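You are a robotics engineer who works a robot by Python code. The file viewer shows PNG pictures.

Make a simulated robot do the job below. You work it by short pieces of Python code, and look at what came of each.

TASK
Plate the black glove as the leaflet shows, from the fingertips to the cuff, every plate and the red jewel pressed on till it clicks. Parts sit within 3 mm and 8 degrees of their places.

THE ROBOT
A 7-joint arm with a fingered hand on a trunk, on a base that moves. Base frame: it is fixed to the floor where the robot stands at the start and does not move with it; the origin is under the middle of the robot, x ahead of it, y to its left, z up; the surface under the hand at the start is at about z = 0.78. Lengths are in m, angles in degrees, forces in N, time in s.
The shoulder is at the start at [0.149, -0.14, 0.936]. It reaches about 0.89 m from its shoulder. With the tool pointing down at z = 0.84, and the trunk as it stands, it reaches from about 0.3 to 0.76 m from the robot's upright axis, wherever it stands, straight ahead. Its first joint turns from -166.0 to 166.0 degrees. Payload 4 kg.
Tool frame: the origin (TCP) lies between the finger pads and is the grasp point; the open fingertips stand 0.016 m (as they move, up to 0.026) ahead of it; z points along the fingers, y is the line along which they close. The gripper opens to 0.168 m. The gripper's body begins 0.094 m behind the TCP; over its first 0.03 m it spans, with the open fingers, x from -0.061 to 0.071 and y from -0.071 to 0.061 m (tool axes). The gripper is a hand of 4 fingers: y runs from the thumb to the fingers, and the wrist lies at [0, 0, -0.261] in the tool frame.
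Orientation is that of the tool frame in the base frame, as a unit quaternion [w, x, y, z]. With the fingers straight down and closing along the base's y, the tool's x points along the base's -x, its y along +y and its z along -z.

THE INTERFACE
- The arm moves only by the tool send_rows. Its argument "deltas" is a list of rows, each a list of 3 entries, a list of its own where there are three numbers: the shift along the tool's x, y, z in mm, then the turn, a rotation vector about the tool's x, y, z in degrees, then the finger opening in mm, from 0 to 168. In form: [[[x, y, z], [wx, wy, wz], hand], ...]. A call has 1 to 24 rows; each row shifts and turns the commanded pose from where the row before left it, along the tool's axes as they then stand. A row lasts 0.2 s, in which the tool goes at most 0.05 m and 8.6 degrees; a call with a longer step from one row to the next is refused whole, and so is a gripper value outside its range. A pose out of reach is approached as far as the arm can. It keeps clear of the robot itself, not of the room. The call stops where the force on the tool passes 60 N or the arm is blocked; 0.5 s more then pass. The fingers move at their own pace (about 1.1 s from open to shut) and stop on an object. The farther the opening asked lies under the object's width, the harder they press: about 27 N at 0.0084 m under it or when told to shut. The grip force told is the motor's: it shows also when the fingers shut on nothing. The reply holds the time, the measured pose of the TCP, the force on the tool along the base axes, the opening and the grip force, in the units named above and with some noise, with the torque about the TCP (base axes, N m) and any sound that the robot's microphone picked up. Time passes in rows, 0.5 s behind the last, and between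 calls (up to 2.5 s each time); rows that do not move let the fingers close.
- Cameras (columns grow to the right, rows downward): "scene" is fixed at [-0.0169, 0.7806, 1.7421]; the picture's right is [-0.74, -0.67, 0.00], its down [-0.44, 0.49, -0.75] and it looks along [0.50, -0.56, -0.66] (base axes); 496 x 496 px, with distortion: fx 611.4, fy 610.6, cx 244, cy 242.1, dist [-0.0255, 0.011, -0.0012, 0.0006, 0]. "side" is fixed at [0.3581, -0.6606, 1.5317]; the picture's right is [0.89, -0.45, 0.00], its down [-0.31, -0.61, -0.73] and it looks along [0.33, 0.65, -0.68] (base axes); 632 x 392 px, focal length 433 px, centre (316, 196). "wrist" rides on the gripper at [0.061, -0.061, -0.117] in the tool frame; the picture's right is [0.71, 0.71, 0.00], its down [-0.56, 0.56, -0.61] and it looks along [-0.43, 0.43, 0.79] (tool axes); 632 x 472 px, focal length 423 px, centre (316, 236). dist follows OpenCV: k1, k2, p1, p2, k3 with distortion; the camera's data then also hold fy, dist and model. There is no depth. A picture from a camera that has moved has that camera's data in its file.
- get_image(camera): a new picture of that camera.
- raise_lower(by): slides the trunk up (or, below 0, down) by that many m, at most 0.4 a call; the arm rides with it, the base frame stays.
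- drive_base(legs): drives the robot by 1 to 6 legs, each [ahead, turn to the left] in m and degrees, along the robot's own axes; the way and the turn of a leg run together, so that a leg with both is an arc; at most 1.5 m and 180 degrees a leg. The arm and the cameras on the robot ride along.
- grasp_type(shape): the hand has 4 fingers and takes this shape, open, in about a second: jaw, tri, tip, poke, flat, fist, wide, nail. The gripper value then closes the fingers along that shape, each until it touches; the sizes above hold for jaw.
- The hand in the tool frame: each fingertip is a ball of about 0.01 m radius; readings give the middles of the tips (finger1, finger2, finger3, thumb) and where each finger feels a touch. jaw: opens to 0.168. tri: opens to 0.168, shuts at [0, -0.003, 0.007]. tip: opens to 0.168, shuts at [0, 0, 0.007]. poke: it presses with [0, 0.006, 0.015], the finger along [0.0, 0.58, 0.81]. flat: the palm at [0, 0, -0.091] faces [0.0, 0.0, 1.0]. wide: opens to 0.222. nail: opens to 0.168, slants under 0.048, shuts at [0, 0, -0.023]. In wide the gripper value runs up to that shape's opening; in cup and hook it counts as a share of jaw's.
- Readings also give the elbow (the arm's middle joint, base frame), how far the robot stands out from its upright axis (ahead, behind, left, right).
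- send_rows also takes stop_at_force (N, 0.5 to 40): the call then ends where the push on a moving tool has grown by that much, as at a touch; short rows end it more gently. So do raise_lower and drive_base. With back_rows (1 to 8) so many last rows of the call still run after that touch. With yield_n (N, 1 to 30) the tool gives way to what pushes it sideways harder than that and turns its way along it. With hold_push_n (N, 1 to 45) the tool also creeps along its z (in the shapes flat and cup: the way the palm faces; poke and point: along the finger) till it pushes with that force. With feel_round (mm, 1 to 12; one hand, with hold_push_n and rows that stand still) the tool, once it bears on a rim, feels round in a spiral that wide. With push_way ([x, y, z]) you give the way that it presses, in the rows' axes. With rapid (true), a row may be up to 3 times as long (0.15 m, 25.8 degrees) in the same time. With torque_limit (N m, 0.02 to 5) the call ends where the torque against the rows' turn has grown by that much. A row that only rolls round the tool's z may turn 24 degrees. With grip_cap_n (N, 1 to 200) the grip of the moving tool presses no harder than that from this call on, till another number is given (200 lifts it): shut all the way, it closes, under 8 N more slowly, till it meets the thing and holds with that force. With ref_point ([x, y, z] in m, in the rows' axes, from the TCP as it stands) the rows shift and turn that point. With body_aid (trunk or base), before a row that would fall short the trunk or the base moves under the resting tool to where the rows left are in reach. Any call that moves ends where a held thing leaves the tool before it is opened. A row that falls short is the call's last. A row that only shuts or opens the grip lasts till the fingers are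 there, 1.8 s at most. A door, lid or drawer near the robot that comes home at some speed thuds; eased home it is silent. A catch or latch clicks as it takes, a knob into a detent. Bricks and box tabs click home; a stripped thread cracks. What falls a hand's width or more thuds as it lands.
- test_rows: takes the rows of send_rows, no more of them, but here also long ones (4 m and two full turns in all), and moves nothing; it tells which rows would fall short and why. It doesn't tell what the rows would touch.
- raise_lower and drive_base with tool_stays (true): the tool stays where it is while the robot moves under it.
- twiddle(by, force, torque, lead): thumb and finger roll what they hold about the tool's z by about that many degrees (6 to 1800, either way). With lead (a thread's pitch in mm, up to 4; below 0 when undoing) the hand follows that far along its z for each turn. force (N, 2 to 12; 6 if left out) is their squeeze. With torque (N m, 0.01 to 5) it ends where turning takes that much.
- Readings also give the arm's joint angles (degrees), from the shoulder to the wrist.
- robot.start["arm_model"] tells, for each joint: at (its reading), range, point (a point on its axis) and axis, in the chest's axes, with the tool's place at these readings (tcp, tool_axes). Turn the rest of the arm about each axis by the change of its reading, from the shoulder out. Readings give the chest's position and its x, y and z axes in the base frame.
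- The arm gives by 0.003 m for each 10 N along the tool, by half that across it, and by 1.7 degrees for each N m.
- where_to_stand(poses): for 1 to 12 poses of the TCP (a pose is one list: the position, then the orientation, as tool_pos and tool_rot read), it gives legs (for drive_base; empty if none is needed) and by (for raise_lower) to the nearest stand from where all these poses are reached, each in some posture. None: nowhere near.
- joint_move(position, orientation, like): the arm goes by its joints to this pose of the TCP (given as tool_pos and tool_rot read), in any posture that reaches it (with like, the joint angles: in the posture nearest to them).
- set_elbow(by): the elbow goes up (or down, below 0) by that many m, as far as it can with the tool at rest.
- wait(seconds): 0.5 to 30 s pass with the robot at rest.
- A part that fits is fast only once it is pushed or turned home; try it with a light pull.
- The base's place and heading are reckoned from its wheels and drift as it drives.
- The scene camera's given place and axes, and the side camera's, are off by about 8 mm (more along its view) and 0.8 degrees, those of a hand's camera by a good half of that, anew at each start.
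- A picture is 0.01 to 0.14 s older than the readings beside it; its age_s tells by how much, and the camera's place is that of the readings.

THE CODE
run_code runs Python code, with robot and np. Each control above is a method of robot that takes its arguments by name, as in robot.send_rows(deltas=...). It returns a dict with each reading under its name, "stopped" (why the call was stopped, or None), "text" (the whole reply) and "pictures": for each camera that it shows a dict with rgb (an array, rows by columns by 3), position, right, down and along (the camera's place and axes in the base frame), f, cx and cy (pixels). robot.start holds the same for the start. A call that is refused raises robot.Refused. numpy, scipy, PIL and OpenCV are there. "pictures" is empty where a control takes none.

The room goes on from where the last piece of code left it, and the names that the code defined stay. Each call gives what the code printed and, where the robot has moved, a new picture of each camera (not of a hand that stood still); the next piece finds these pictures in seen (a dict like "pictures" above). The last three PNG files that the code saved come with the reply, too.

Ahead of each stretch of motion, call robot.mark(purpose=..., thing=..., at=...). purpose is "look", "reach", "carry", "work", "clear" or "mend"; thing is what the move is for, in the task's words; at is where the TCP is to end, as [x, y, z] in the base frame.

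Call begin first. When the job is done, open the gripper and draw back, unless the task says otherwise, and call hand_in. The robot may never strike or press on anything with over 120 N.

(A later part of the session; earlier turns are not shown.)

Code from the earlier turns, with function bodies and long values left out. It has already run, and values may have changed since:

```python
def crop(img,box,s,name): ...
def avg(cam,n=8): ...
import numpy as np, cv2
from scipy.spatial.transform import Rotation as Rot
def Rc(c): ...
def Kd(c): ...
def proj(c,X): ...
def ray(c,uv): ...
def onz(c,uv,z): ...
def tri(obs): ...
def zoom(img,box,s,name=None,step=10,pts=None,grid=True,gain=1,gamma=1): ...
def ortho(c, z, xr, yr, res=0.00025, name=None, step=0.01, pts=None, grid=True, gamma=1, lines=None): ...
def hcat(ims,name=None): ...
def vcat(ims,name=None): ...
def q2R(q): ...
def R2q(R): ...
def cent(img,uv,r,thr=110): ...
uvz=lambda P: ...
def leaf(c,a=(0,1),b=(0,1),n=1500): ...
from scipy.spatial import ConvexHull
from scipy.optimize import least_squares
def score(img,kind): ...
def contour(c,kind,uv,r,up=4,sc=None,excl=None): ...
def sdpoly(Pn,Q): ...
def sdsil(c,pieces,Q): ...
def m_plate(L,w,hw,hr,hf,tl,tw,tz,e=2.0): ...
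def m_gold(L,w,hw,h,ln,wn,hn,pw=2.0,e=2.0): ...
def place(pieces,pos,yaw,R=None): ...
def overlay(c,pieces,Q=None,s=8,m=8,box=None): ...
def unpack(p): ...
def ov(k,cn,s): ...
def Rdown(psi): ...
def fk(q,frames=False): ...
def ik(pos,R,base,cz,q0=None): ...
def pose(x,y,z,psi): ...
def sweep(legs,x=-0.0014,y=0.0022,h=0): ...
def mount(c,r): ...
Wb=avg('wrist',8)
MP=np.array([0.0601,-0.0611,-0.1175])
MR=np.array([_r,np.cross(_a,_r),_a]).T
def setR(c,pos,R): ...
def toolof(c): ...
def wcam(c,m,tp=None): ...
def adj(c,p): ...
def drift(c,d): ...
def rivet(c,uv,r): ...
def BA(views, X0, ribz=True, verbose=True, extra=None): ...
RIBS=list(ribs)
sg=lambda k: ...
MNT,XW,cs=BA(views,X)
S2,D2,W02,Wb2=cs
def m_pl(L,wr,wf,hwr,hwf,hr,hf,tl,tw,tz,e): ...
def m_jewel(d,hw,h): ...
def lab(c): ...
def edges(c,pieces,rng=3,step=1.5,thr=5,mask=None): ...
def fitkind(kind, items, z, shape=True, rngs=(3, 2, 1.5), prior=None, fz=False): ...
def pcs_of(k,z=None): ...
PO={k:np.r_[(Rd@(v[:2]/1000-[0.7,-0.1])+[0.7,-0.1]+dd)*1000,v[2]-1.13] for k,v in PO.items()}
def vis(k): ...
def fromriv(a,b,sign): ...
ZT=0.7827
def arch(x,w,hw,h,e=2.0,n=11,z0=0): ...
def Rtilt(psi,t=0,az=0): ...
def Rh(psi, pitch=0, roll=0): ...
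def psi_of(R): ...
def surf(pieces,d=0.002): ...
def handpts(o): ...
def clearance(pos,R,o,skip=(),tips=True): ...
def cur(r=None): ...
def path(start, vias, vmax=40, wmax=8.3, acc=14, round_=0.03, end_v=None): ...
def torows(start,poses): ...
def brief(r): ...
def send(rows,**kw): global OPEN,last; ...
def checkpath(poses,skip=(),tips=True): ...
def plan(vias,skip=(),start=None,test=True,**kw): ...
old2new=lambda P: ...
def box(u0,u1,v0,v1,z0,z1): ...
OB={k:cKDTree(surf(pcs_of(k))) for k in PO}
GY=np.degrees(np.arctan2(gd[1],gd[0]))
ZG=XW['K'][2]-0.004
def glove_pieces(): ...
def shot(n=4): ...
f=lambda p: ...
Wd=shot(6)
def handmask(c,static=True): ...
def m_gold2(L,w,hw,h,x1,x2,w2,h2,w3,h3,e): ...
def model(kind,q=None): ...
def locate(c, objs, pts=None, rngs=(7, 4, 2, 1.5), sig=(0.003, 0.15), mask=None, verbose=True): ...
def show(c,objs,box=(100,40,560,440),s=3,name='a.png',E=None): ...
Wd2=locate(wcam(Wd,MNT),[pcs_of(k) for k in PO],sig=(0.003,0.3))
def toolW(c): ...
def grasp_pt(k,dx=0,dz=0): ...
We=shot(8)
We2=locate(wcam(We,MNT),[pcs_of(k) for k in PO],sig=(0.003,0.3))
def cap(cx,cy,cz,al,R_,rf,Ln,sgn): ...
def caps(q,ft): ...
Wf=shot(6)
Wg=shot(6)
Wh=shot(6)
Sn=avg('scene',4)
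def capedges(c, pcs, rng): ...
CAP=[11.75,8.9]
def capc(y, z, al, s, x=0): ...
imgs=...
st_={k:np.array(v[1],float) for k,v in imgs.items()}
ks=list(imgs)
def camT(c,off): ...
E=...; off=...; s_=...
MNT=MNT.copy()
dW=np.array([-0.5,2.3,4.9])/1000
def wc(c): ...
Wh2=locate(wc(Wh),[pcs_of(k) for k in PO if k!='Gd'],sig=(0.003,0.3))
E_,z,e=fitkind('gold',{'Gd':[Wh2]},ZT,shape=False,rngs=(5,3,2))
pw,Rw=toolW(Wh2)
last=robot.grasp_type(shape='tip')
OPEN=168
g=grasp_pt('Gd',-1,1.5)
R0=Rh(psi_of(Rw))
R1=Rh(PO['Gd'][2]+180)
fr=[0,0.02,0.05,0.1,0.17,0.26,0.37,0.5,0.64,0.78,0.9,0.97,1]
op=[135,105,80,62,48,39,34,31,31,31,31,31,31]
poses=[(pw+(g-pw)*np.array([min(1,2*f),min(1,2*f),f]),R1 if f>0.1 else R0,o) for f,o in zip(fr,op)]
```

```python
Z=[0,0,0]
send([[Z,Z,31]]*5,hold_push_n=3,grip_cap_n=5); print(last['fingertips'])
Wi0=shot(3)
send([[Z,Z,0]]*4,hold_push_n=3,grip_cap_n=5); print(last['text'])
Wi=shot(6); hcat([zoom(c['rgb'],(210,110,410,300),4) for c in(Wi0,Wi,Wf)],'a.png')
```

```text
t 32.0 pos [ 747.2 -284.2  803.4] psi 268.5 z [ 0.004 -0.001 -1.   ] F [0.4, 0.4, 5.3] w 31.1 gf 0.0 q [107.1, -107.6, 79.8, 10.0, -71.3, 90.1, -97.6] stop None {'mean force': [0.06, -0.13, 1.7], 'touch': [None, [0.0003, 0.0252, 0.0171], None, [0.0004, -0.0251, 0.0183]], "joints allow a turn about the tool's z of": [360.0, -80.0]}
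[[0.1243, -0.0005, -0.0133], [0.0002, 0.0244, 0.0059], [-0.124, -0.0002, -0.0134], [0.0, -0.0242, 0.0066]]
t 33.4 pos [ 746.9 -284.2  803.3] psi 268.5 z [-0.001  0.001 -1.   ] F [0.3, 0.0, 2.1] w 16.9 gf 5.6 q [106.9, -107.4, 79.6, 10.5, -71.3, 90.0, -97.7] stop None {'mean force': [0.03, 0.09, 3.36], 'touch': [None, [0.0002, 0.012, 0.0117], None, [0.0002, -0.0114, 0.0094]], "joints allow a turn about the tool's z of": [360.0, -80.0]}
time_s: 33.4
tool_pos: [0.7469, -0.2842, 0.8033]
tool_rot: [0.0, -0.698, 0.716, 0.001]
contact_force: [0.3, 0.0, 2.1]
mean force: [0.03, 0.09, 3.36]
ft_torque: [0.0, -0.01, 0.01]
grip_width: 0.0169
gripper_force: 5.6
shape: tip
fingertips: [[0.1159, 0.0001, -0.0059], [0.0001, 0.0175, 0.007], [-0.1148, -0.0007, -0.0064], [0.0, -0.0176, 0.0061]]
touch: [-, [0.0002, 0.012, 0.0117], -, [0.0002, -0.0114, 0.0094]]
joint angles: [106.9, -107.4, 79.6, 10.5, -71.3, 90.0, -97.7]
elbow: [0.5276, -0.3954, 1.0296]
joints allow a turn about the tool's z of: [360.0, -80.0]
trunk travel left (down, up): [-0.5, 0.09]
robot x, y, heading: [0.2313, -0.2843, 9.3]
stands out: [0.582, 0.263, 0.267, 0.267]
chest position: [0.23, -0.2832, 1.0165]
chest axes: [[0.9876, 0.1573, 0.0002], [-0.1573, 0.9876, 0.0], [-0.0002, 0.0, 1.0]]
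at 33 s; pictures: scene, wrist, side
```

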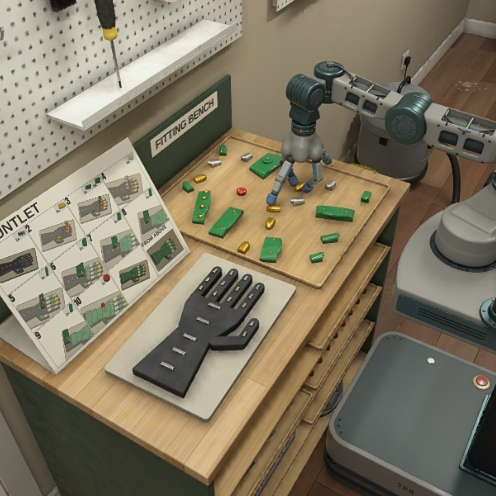

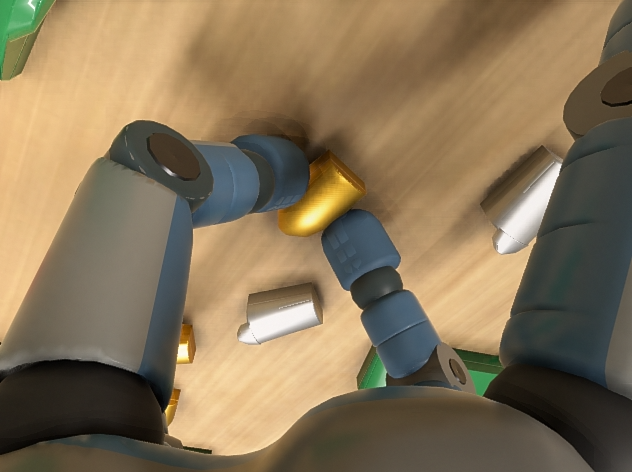

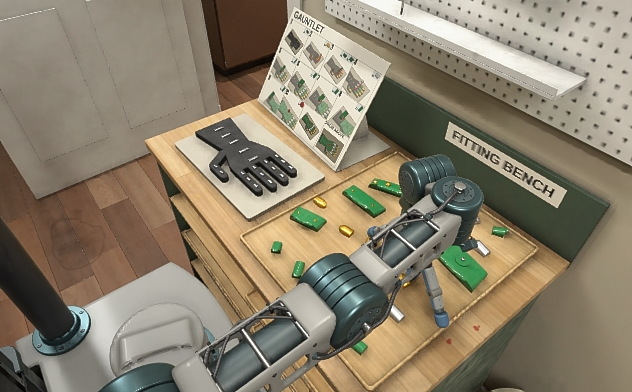

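```python
robot.mark(purpose='carry',thing='gold fingertip plate',at=[0.747,-0.284,0.833])
send([[[0,0,-z],Z,0] for z in(2,4,8,8,8)]); print(last['text'])
Wj=shot(6); hcat([zoom(c['rgb'],(210,110,410,300),4) for c in(Wi,Wj)],'b.png')
```

```text
t 34.8 pos [ 747.6 -285.   832.4] psi 268.5 z [-0.001  0.001 -1.   ] F [0.2, 0.3, 0.1] w 16.5 gf 4.9 q [107.5, -108.2, 72.8, 17.3, -67.4, 90.0, -101.3] stop None {'touch': [None, [-0.0006, 0.011, 0.009], None, [0.0003, -0.0093, 0.0085]], "joints allow a turn about the tool's z of": [360.0, -80.0]}
time_s: 34.8
tool_pos: [0.7476, -0.285, 0.8324]
tool_rot: [0.0, -0.698, 0.716, 0.001]
contact_force: [0.2, 0.3, 0.1]
ft_torque: [-0.03, 0.02, 0.01]
grip_width: 0.0165
gripper_force: 4.9
shape: tip
fingertips: [[0.1031, 0.0, 0.0022], [0.0001, 0.0175, 0.007], [-0.1034, 0.0006, 0.003], [-0.0005, -0.0156, 0.0058]]
touch: [-, [-0.0006, 0.011, 0.009], -, [0.0003, -0.0093, 0.0085]]
joint angles: [107.5, -108.2, 72.8, 17.3, -67.4, 90.0, -101.3]
elbow: [0.5223, -0.394, 1.0579]
joints allow a turn about the tool's z of: [360.0, -80.0]
trunk travel left (down, up): [-0.501, 0.089]
robot x, y, heading: [0.2313, -0.2843, 9.2]
stands out: [0.581, 0.263, 0.267, 0.267]
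chest position: [0.2299, -0.2834, 1.0144]
chest axes: [[0.9876, 0.1573, 0.0001], [-0.1573, 0.9876, 0.0001], [-0.0001, -0.0001, 1.0]]
at 35 s; pictures: scene, wrist, side, b.png
```

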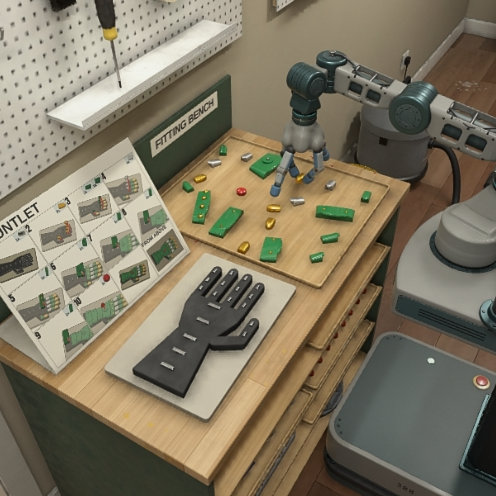

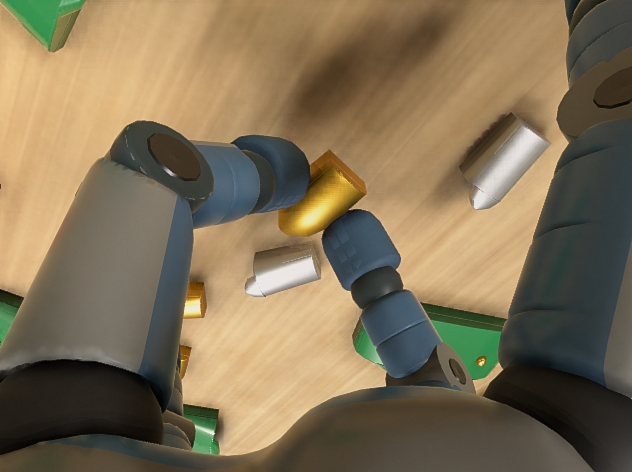

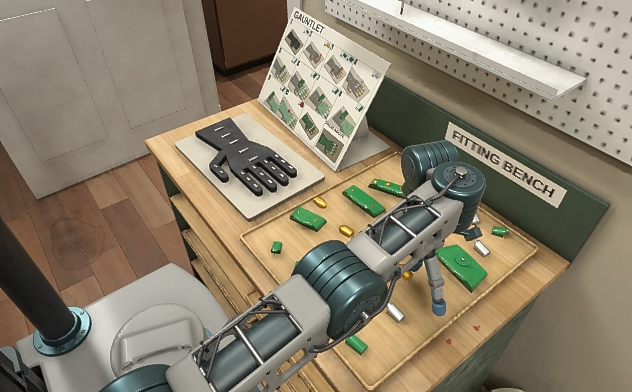

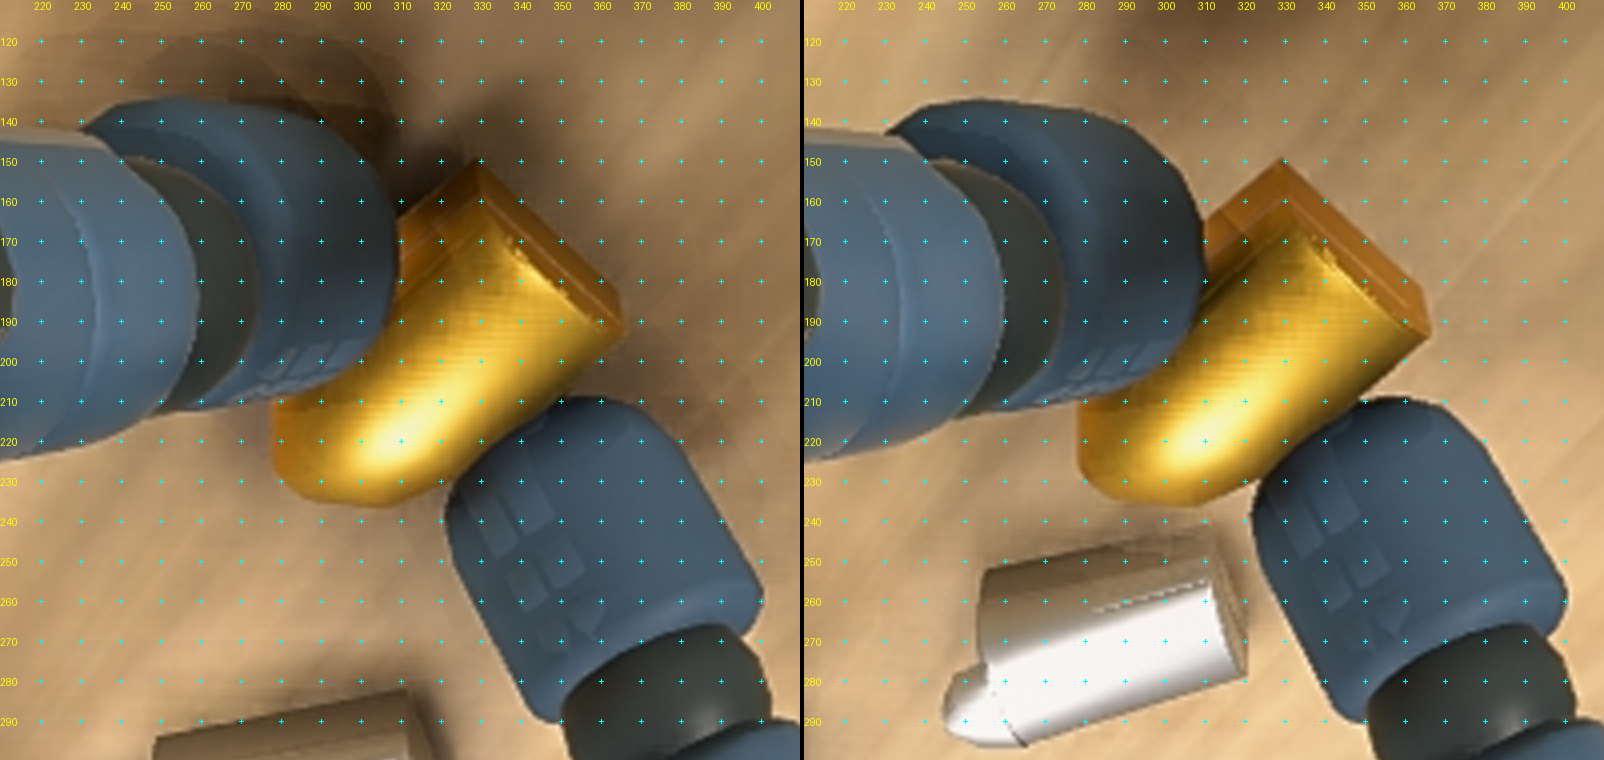

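```python
del OB['Gd']; TRAY=[k for k in PO if k!='Gd']
def handpts(o):
    L=[]; y=o/2+11
    def seg(a,b,ra,rb,n,tag):
        for t in np.linspace(0,1,n): L.append((*(np.array(a)*(1-t)+np.array(b)*t),ra*(1-t)+rb*t,tag))
    for s in(1,-1):
        seg((0,s*y,5.5),(0,s*(y+8),-7),11.5,12,3,0); seg((0,s*(y+14),-16),(0,s*max(y+28,52),-42),12,14,3,1); seg((0,s*max(y+28,52),-42),(0,s*45,-105),14,17,4,1)
        seg((s*123,0,-14),(s*50,0,-105),11.5,16,9,2)
        if CURL: seg((s*115,0,-6),(s*103,0,2),11.5,11.5,2,2); seg((s*92,0,5),(s*80,0,6),11.5,11.5,2,2)
    seg((0,0,-135),(0,0,-150),62,55,2,3); seg((0,0,-170),(0,0,-261),42,55,4,3); seg((61,-61,-117),(70,-70,-135),24,24,2,4)
    return np.array(L)
CURL=True
def W2R(p): return np.asarray(p)+dW
def curW(): p,R=cur(); return p-dW,R
def plan(vias,skip=(),start=None,test=True,**kw):
    st=start or (*curW(),OPEN); poses=path(st,vias,**kw); rows=torows(st,poses)
    print(len(rows),'rows, clearance',checkpath(poses,skip))
    if test:
        tr=rows if len(rows)<=24 else torows(st,[poses[int(i)] for i in np.linspace(0,len(poses)-1,24)])
        print(robot.test_rows(deltas=tr)['text'].split('\n')[0])
    return rows
PB=GY+180
tgt=np.r_[XW['M1'][:2],ZG+0.016+0.014]
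p0,R0=curW()
rows=plan([(p0*0.85+tgt*0.15+[0,0,0.03],Rh(245),0),(p0*0.15+tgt*0.85+[0,0,0.025],Rh(125),0),(tgt,Rh(PB),0)],acc=16)
```

```text
23 rows, clearance (np.float64(12.5), 'glove', 'idle', 22)
every row is in reach
at 35 s; pictures: scene, wrist, side
```

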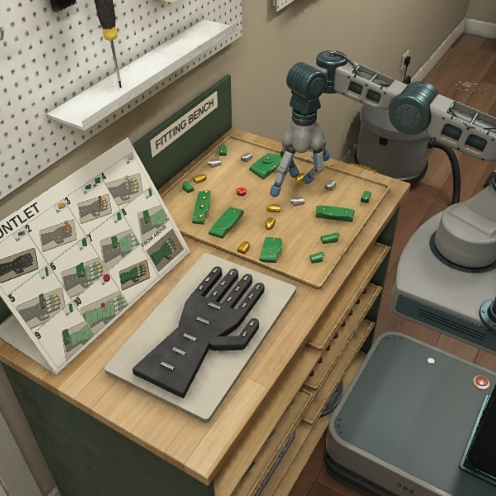

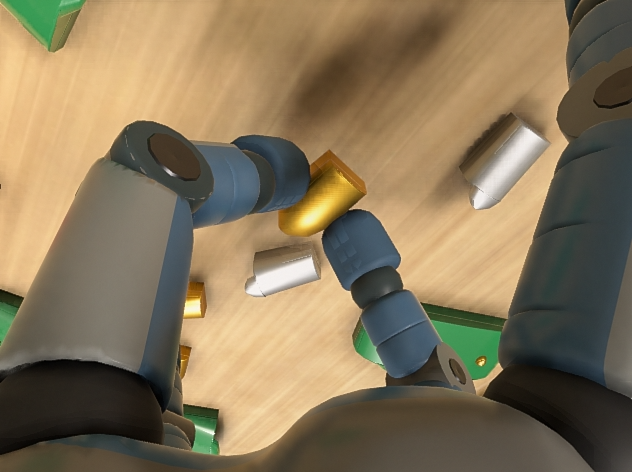

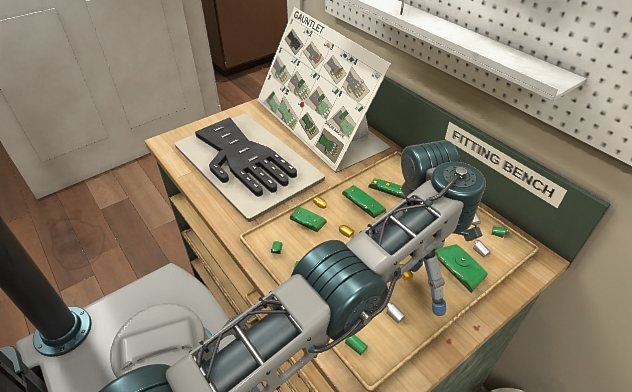

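```python
robot.mark(purpose='carry',thing='gold fingertip plate',at=W2R(tgt).tolist())
send(rows); print(last['text'])
Wk=shot(8); zoom(Wk['rgb'],(150,0,600,420),3,'a.png',step=20,gamma=0.8)
```

```text
t 39.9 pos [620.5  87.  845.1] psi 101.9 z [ 0.005 -0.004 -1.   ] F [0.2, 0.3, 1.2] w 17.0 gf 4.9 q [58.8, -115.7, 61.2, 37.2, 2.0, 81.6, 51.9] stop None {'touch': [None, [0.0002, 0.0104, 0.0075], None, [0.0002, -0.0085, 0.0081]], "joints allow a turn about the tool's z of": [190.0, -220.0]}
time_s: 39.9
tool_pos: [0.6205, 0.087, 0.8451]
tool_rot: [0.003, 0.63, 0.777, 0.0]
contact_force: [0.2, 0.3, 1.2]
ft_torque: [-0.01, 0.0, 0.0]
grip_width: 0.017
gripper_force: 4.9
shape: tip
fingertips: [[0.1023, -0.0006, 0.0036], [-0.0005, 0.0176, 0.0061], [-0.1034, 0.0006, 0.003], [-0.0005, -0.0156, 0.0058]]
touch: [-, [0.0002, 0.0104, 0.0075], -, [0.0002, -0.0085, 0.0081]]
joint angles: [58.8, -115.7, 61.2, 37.2, 2.0, 81.6, 51.9]
elbow: [0.4967, -0.1738, 1.1135]
joints allow a turn about the tool's z of: [190.0, -220.0]
trunk travel left (down, up): [-0.501, 0.089]
robot x, y, heading: [0.2313, -0.2843, 9.3]
stands out: [0.511, 0.263, 0.419, 0.267]
chest position: [0.2303, -0.2842, 1.0167]
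chest axes: [[0.9876, 0.1573, -0.0001], [-0.1573, 0.9876, 0.0], [0.0001, 0.0, 1.0]]
at 40 s; pictures: scene, wrist, side, a.png
```

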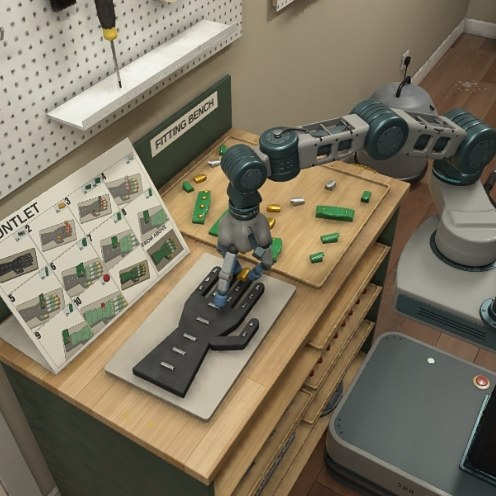

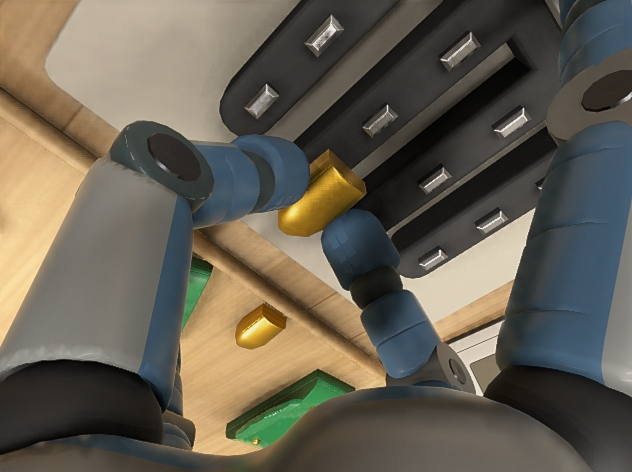

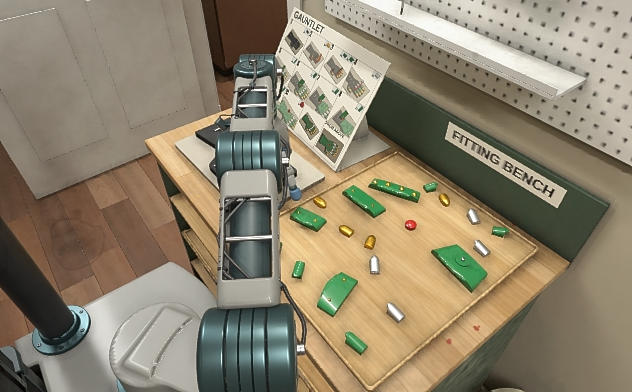

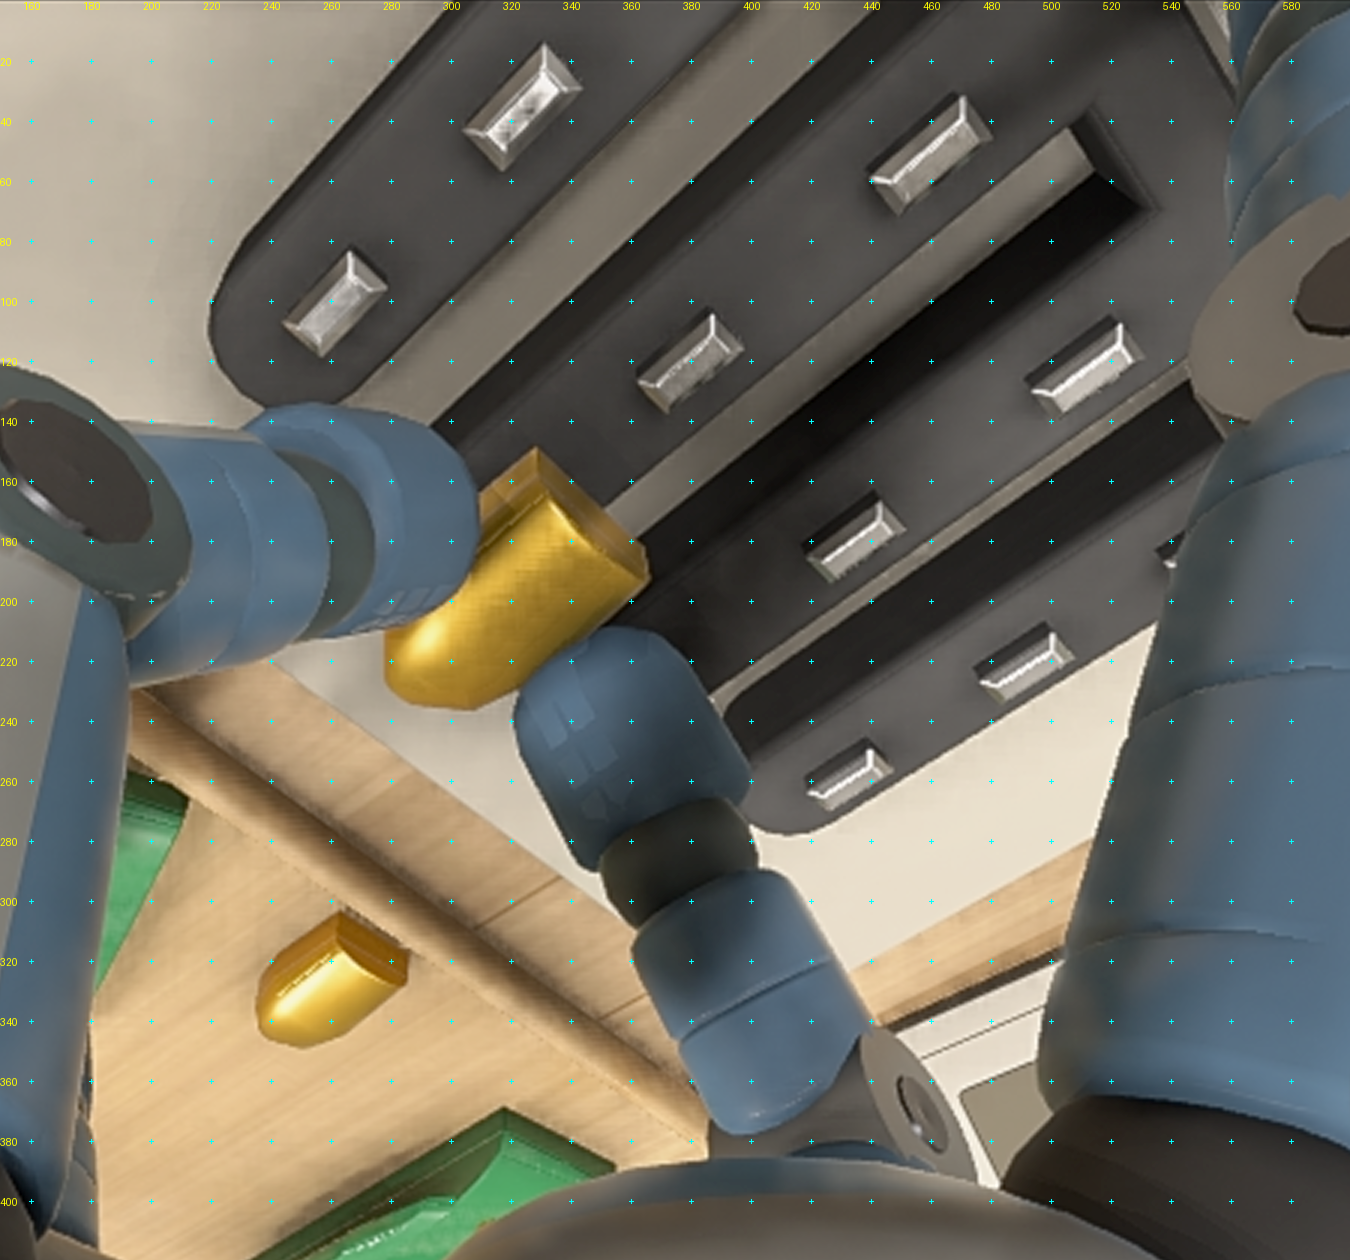

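```python
gy=np.radians(GY); Gd_=np.array([np.cos(gy),np.sin(gy),0]); Gn_=np.array([-np.sin(gy),np.cos(gy),0])
ST={k:np.array([(XW[k]-XW['K'])@Gd_,(XW[k]-XW['K'])@Gn_])*1000 for k in RIBS}
for k in RIBS: print(k,ST[k].round(1),end='; ')
RQ=np.array([12,6,2.3,4.3,2.0])
def m_rib(q,big=False):
    L,w,h1,h2,ch=q
    if big: L,w=w,28
    return [np.array([[sx*a/2,sy*b/2,z] for a,b,z in((L,w,0),(L,w,h1),(L-2*ch,max(w-2*ch,0.2),h2)) for sx in(-1,1) for sy in(-1,1)])/1000]
zoom(Wk['rgb'],(235,0,405,145),8,'a.png',gamma=0.7)
zoom(Wk['rgb'],(405,95,545,280),7,'b.png',gamma=0.7)
```

```text
P1 [90.6 52.8]; P2 [60.1 52.7]; P3 [31.9 52.4]; R1 [101.6  17.7]; R2 [65.3 17.7]; R3 [31.2 17.7]; M1 [101.6 -17.7]; M2 [ 65.3 -17.6]; M3 [ 31.1 -17.6]; I1 [ 90.3 -53.1]; I2 [ 59.5 -52.8]; I3 [ 31.  -52.5]; T1 [ -5.2 -90.1]; T2 [-35.4 -90.2]; K [0. 0.]; B [-45.    0.1]; C1 [-93.7  -0.3]; C2 [-132.8   -0.2]; C3 [-172.2    0. ];
at 40 s; pictures: a.png, b.png
```

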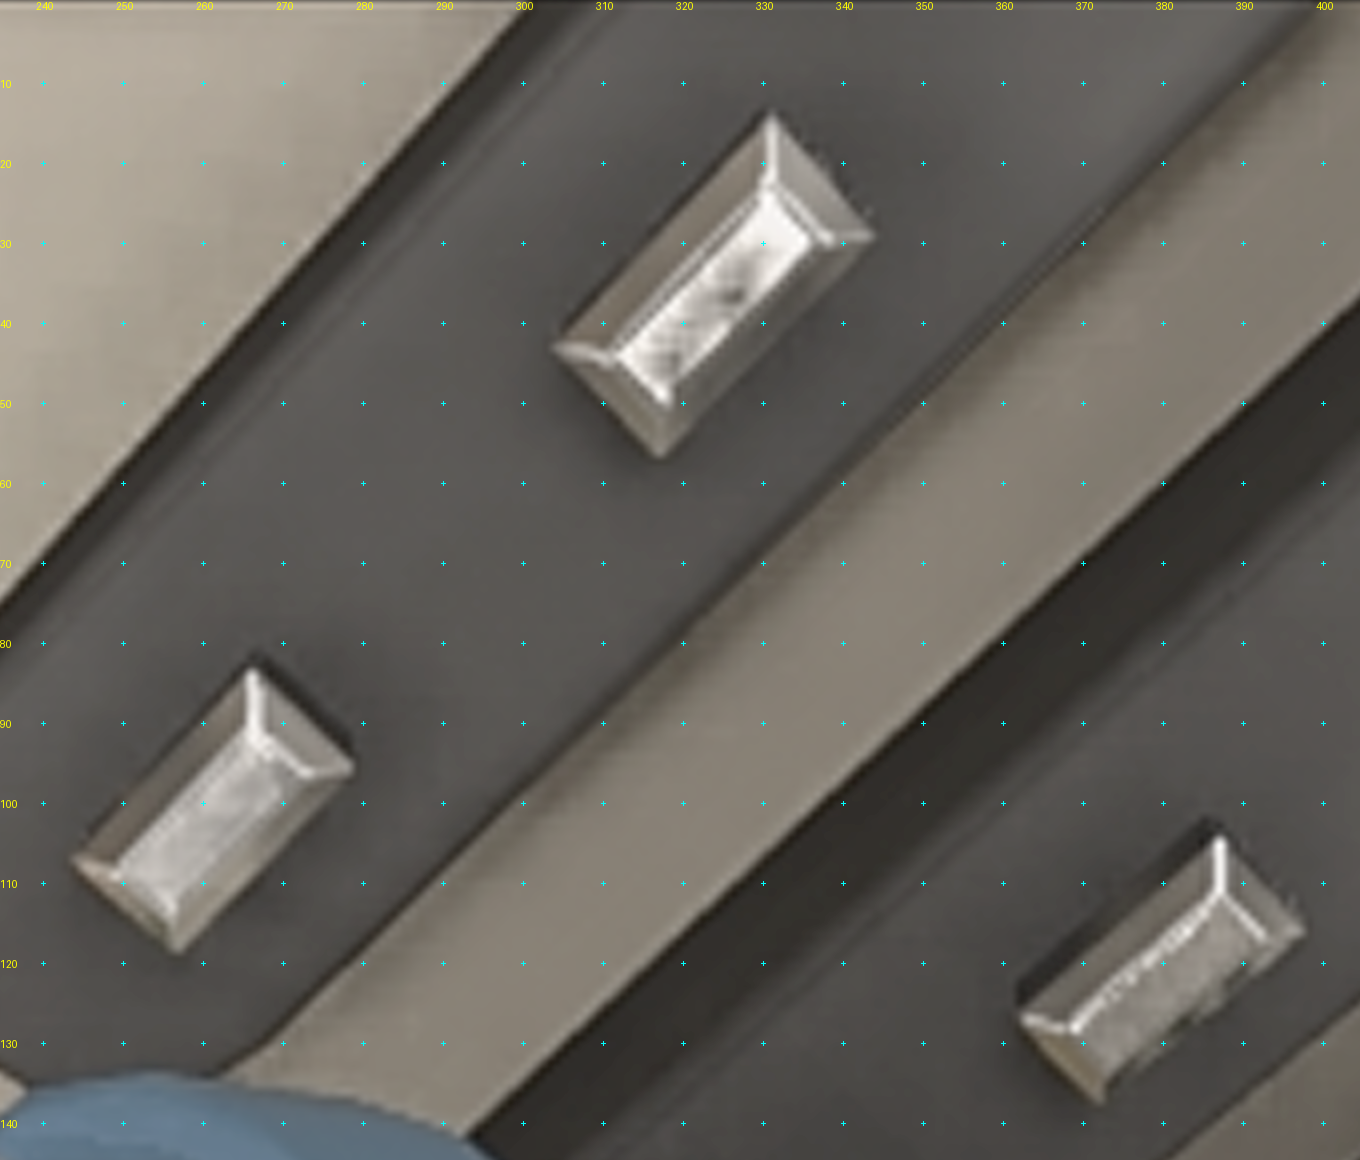

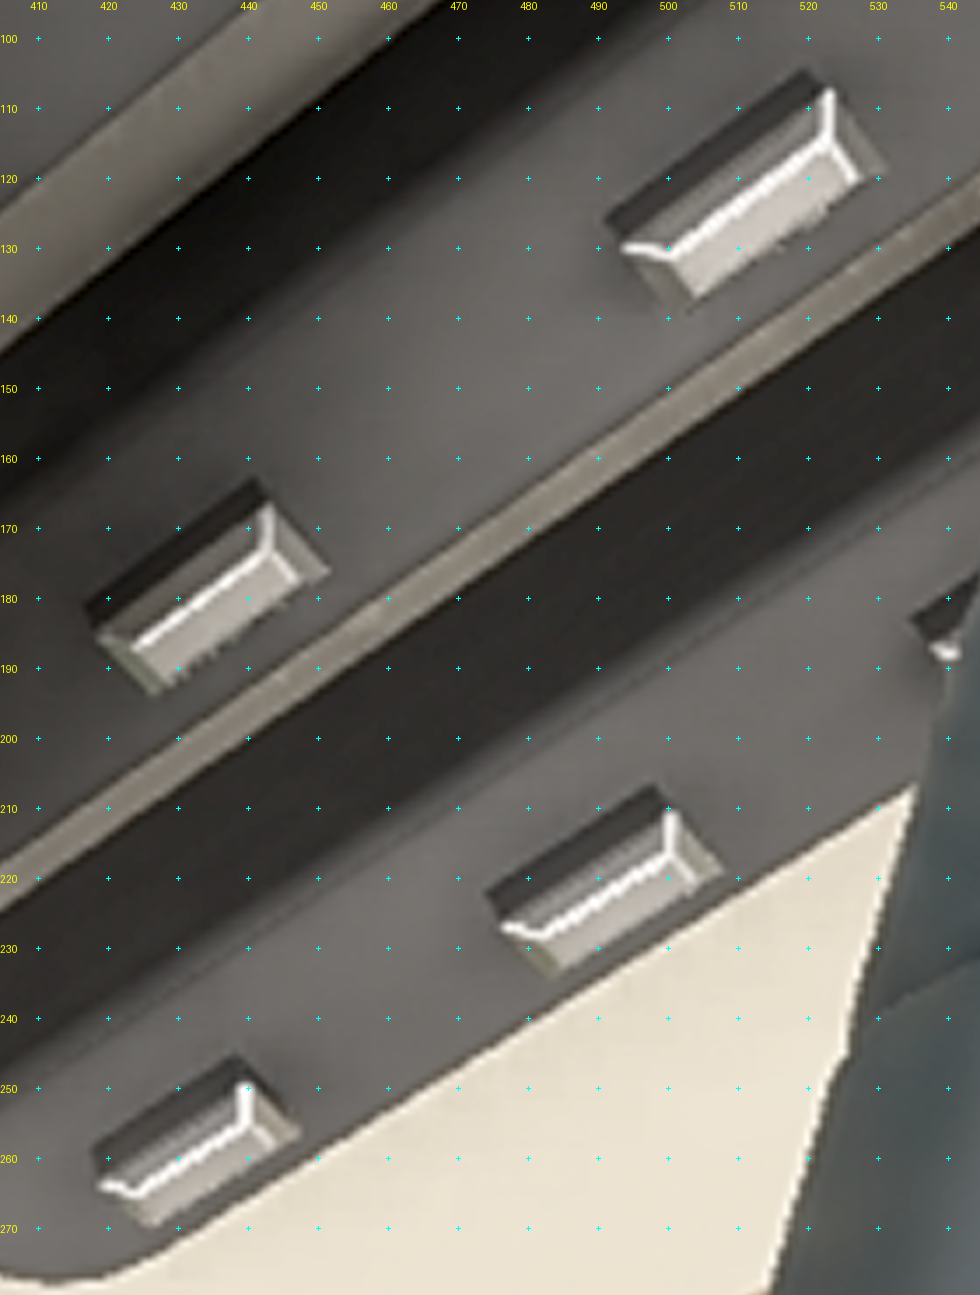

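```python
CO={'I2':dict(srn=(331,13.5),srf=(344,29),sfn=(303.7,43),sff=(317,57),trn=(330.5,23),trf=(337.5,30),tfn=(310.7,44),tff=(317.5,50.5)),
'I1':dict(srn=(266,83),srf=(279,95.5),sfn=(243.5,107),sff=(256.7,119),trn=(266.5,92),trf=(273,96.5),tfn=(249.3,109),tff=(256,114.3),brn=(266,81)),
'M2':dict(srn=(387,104),srf=(397.7,115.7),sfn=(362,127),sff=(372.3,137.7),trn=(387,111),trf=(392.7,117),tfn=(368.7,128.3),brn=(386,101.5),bfn=(361.3,124.5)),
'R3':dict(srn=(523,107.3),srf=(531.5,119),sfn=(493.3,129.8),trn=(522.7,114.7),trf=(527,120.3),tfn=(499.7,131),tff=(504,137),brn=(519.7,104.3),bfn=(490.7,125.7)),
'R2':dict(srn=(443,166.5),srf=(451.7,176),sfn=(418.5,185.5),sff=(427,194),trn=(442.7,173),trf=(447,177.7),tfn=(423.7,187.3),brn=(441,162.7),bfn=(416.3,181.3)),
'P2':dict(srn=(500.3,210.3),srf=(508,219),sfn=(476.3,226.7),trn=(500,217),trf=(504,221),tfn=(481.5,228),brn=(498,206.5),bfn=(473.7,222)),
'P1':dict(srn=(439.7,249),srf=(447.3,256.5),sfn=(418.7,263.7),trn=(439.7,255),trf=(443.7,258.5),tfn=(423.7,265),brn=(438.3,245),bfn=(417.3,259.3))}
def layout(a):
    pt,s3,s2s,s1s,s2l,s1l=a; D={}
    for f,t in(('P',1.5),('R',0.5),('M',-0.5),('I',-1.5)):
        l=f in'RM'; D[f+'3']=(s3,t*pt); D[f+'2']=(s2l if l else s2s,t*pt); D[f+'1']=(s1l if l else s1s,t*pt)
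    return D
A0=np.array([35.2,31.3,59.8,90.4,65.3,101.6]); ZG=0.8156-0.0033
G0=np.r_[XW['K'][:2],ZG]
def G2W(s,t,z=0): return G0+(np.multiply.outer(s,Gd_)+np.multiply.outer(t,Gn_)+np.multiply.outer(z,[0,0,1.]))/1000
def corner(q,nm):
    L,w,h1,h2,ch=q; a,b,z=dict(b=(L,w,0),s=(L,w,h1),t=(L-2*ch,w-2*ch,h2))[nm[0]]
    return np.array([a/2*(1 if nm[1]=='f' else -1),b/2*(1 if nm[2]=='f' else -1),z])
c0=wc(Wk)
def res(p):
    c=adj(c0,p[:6]/1000); D=layout(p[11:17]); r=[p[:3]/4,p[3:6]/6,(p[11:17]-A0)/0.25]
    for k,o in CO.items():
        for nm,uv in o.items():
            x=corner(p[6:11],nm); r.append((proj(c,G2W(D[k][0]+x[0],D[k][1]+x[1],x[2]))-uv)/0.4)
    return np.concatenate(r)
s=least_squares(res,np.r_[np.zeros(6),12,6,2,4,1.5,A0],loss='soft_l1'); sd=np.sqrt(np.diag(np.linalg.inv(s.jac.T@s.jac)))
print(s.x[:3],np.degrees(s.x[3:6]/1000),s.x[6:11],s.x[11:],s.cost,len(s.fun)); print(sd.round(2))
Wk2=adj(c0,s.x[:6]/1000); RQ=s.x[6:11]; LAY=layout(s.x[11:]); 
pw,Rw=toolW(Wk2); print(pw,psi_of(Rw),Rw[:,2],'dW',cur()[0]-pw)
for nm,c in(('Wd',Wd2),('We',We2),('Wh',Wh2),('Wk',Wk2),('Wb',Wb2)):
    src=dict(Wd=Wd,We=We,Wh=Wh,Wk=Wk,Wb=Wb)[nm]; a,Ra=toolof(src); b,Rb=toolW(c)
    print(nm,'cam-data minus located',((a-b)*1000).round(1),'rot err tool',np.degrees(Rot.from_matrix(Ra.T@Rb).as_rotvec()).round(2),'world',np.degrees(Rot.from_matrix(Rb@Ra.T).as_rotvec()).round(2))
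```

```text
[-0.4918  0.7924  0.3335] [ 0.3336 -0.2591  0.1059] [12.0192  6.0904  3.017   4.3036  1.5271] [ 35.1399  31.2661  59.8243  90.4263  65.2866 101.6   ] 30.18737366572404 132
[0.53 0.54 0.76 3.17 2.52 0.81 0.08 0.07 0.15 0.15 0.04 0.17 0.19 0.13 0.19 0.13 0.25]
[0.6195 0.0872 0.8399] 102.21215528271732 [ 0.0085  0.0033 -1.    ] dW [ 0.001  -0.0002  0.0052]
Wd cam-data minus located [-1.7  2.4  5.8] rot err tool [-0.37  0.2  -0.13] world [-0.18  0.38  0.13]
We cam-data minus located [-2.2  1.2  5.1] rot err tool [-0.26  0.13 -0.03] world [-0.12  0.27  0.03]
Wh cam-data minus located [-1.8  1.1  5.4] rot err tool [-0.34  0.11  0.11] world [-0.1   0.35 -0.11]
Wk cam-data minus located [-0.6  0.7  4.5] rot err tool [-0.32  0.27 -0.1 ] world [ 0.33 -0.26  0.11]
Wb cam-data minus located [0.8 1.3 3.4] rot err tool [-0.02  0.05 -0.01] world [0.01 0.06 0.01]
at 40 s; pictures: none, as the robot has not moved
```

```python
Rm_old=Rot.from_rotvec(MNT[3:6]).as_matrix()@MR; pc=Rm_old.T@(np.array([0,0,0.010])-(MP+MNT[:3]))
Rm_new=Rot.from_rotvec(np.radians([-0.33,0.18,-0.05])).as_matrix()@Rm_old
MNT=np.r_[np.array([0,0,0.010])-Rm_new@pc-MP,Rot.from_matrix(Rm_new@MR.T).as_rotvec()]; print(MNT[:3]*1000,np.degrees(MNT[3:]))
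lib8=r'''
def camtool(c):
    q=setR(c,MP+MNT[:3],Rot.from_rotvec(MNT[3:6]).as_matrix()@MR); return q
def fitfree(c,kind,pos,R,sig=(3,3,0.5,2,2,5),rngs=(6,3,2,1.5),mask=None,thr=5):
    # part pose (pos,R) in c's frame; sig: mm along part x,y,z and deg about part x,y,z
    mask=handmask(c,False) if mask is None else mask; p=np.zeros(6); mdl=model(kind); sig=np.array(sig,float)
    P=lambda p:(pos+R@p[:3]/1000,R@Rot.from_rotvec(np.radians(p[3:])).as_matrix())
    for rng in rngs:
        a,b=P(p); E=edges(c,place(mdl,a,0,b),rng,step=1.5,mask=mask,thr=thr)
        def res(p):
            a,b=P(p); return np.r_[sdsil(c,place(mdl,a,0,b),E)/max(0.7,rng/4),p/sig*2]
        s=least_squares(res,p,loss='cauchy',f_scale=1.5,max_nfev=10); p=s.x
    a,b=P(p); return a,b,E,p,np.median(abs(s.fun[:-6]))*0.7
def eul(R): return Rot.from_matrix(R).as_euler('ZYX',degrees=True).round(2)
def Rz(a): return Rot.from_euler('z',a,degrees=True).as_matrix()
'''
open('lib8.py','w').write(lib8); exec(lib8)
# on the tray, in the shut pinch
cc=locate(wc(Wi),[pcs_of(k) for k in TRAY],sig=(0.002,0.15),rngs=(4,2,1.5))
a,b,E,p,e=fitfree(cc,'gold',np.r_[PO['Gd'][:2]/1000,ZT],Rz(PO['Gd'][2]),sig=(3,3,0.05,0.1,0.1,5)); print(p,e)
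pt,Rt=toolW(cc); H=(Rt.T@(a-pt),Rt.T@b); print('in hand',H[0]*1000,eul(Rdown(180).T.T@H[1]))
ims=[overlay(cc,place(model('gold'),a,0,b),E,6)]
for c in(Wj,Wk):
    ct=camtool(c); a,b,E,p,e=fitfree(ct,'gold',*H,sig=(1,1,0.3,1.5,2,2),rngs=(3,2,1.5)); print(p,e,a*1000); ims.append(overlay(ct,place(model('gold'),a,0,b),E,6))
hcat(ims,'a.png'); H2=(a,b)
pw,Rw=toolW(Wk2); ap=pw+Rw@H2[0]; Rp=Rw@H2[1]; tg=G2W(*LAY['M1'])
print('part-target s,t,z',np.array([(ap-tg)@Gd_,(ap-tg)@Gn_,(ap-tg)[2]])*1000,'yaw,pitch,roll',eul(Rz(GY).T@Rp))
```

```text
[-0.167  -0.7102 -5.0177] [-0.5474  0.1482 -0.3259]
located: shift [-0.17  0.89 -0.96] [-0.02  0.06 -0.04] n 196 med 0.43
[ 0.1355  0.3474 -0.0058  0.0017 -0.0008  0.3685] 0.2007961874648665
in hand [-1.2227  0.4214 15.1215] [ 0.48 -0.06 -0.12]
[ 0.035   0.3639 -0.3674 -0.1515  0.2665 -0.8567] 0.16200130424873377 [-1.255   0.7848 15.4897]
[ 0.2484  0.3226 -0.6302  0.2618 -0.8281 -0.6091] 0.13619414272046693 [-1.4691  0.7446 15.7522]
part-target s,t,z [-1.4708  1.0811 11.8528] yaw,pitch,roll [ 0.17 -0.99  0.33]
at 40 s; pictures: a.png
```

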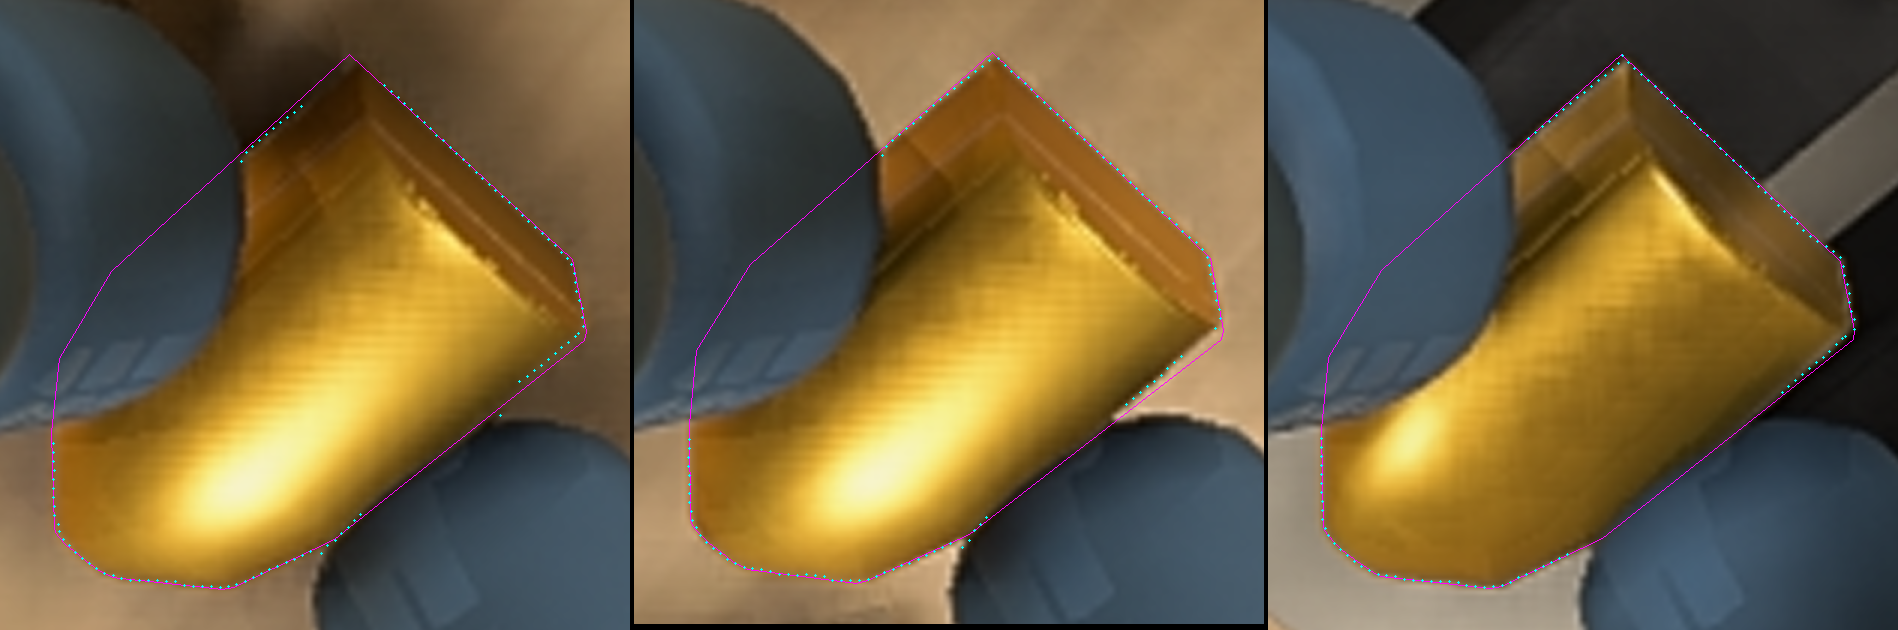

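```python
def tool_for(H,s,t,z,pitch=0,roll=0,yaw=0):
    # pitch>0: nose down ; roll>0: +t side up
    Rp=Rz(GY+yaw)@Rot.from_euler('y',pitch,degrees=True).as_matrix()@Rot.from_euler('x',roll,degrees=True).as_matrix()
    Rt=Rp@H[1].T; return G2W(s,t,z)-Rt@H[0],Rt
def down(R,steps,o):
    return [[[round(float(x),3) for x in R.T@np.array([0,0,-d])],[0,0,0],o] for d in steps]
p1,R1=tool_for(H2,*LAY['M1'],6,pitch=1.2)
rows=plan([(p1,R1,0)],start=(pw,Rw,0),acc=4,test=False); print(rows)
robot.mark(purpose='carry',thing='gold fingertip plate',at=W2R(p1-[0,0,0.006]).tolist())
send(rows+down(R1,[1]*8,0),stop_at_force=4); print(last['text'])
Wl=shot(6); zoom(Wl['rgb'],(200,60,480,300),5,'a.png',step=20,gamma=0.8)
```

```text
3 rows, clearance (np.float64(5.7), 'glove', 'tip', 2)
[[[-0.533, -0.263, 1.505], [0.083, 0.567, 0.045], 0.0], [[-1.174, -0.559, 3.213], [0.177, 1.215, 0.097], 0.0], [[-0.414, -0.182, 1.063], [0.059, 0.405, 0.032], 0.0]]
t 42.4 pos [618.7  84.4 832.7] psi 102.0 z [-0.012  0.036 -0.999] F [-0.7, -0.3, 3.8] w 17.1 gf 5.2 q [62.2, -116.3, 61.8, 38.6, -7.8, 78.0, 58.9] stop None {'touch': [None, [0.0003, 0.0106, 0.0079], None, [0.0004, -0.01, 0.0078]], "joints allow a turn about the tool's z of": [110.0, -300.0], 'heard': 'snap'}
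time_s: 42.4
tool_pos: [0.6187, 0.0844, 0.8327]
tool_rot: [-0.016, 0.629, 0.777, 0.01]
contact_force: [-0.7, -0.3, 3.8]
ft_torque: [0.0, 0.01, -0.02]
grip_width: 0.0171
gripper_force: 5.2
shape: tip
fingertips: [[0.1023, -0.0006, 0.0036], [-0.0005, 0.0176, 0.0061], [-0.1034, 0.0006, 0.003], [0.0, -0.0175, 0.0061]]
touch: [-, [0.0003, 0.0106, 0.0079], -, [0.0004, -0.01, 0.0078]]
joint angles: [62.2, -116.3, 61.8, 38.6, -7.8, 78.0, 58.9]
elbow: [0.5002, -0.1844, 1.1138]
joints allow a turn about the tool's z of: [110.0, -300.0]
trunk travel left (down, up): [-0.501, 0.089]
robot x, y, heading: [0.2313, -0.2843, 9.3]
stands out: [0.51, 0.263, 0.418, 0.267]
chest position: [0.2301, -0.2842, 1.0167]
chest axes: [[0.9875, 0.1573, 0.0002], [-0.1573, 0.9875, 0.0], [-0.0002, 0.0, 1.0]]
heard: snap
at 42 s; pictures: scene, wrist, side, a.png
```

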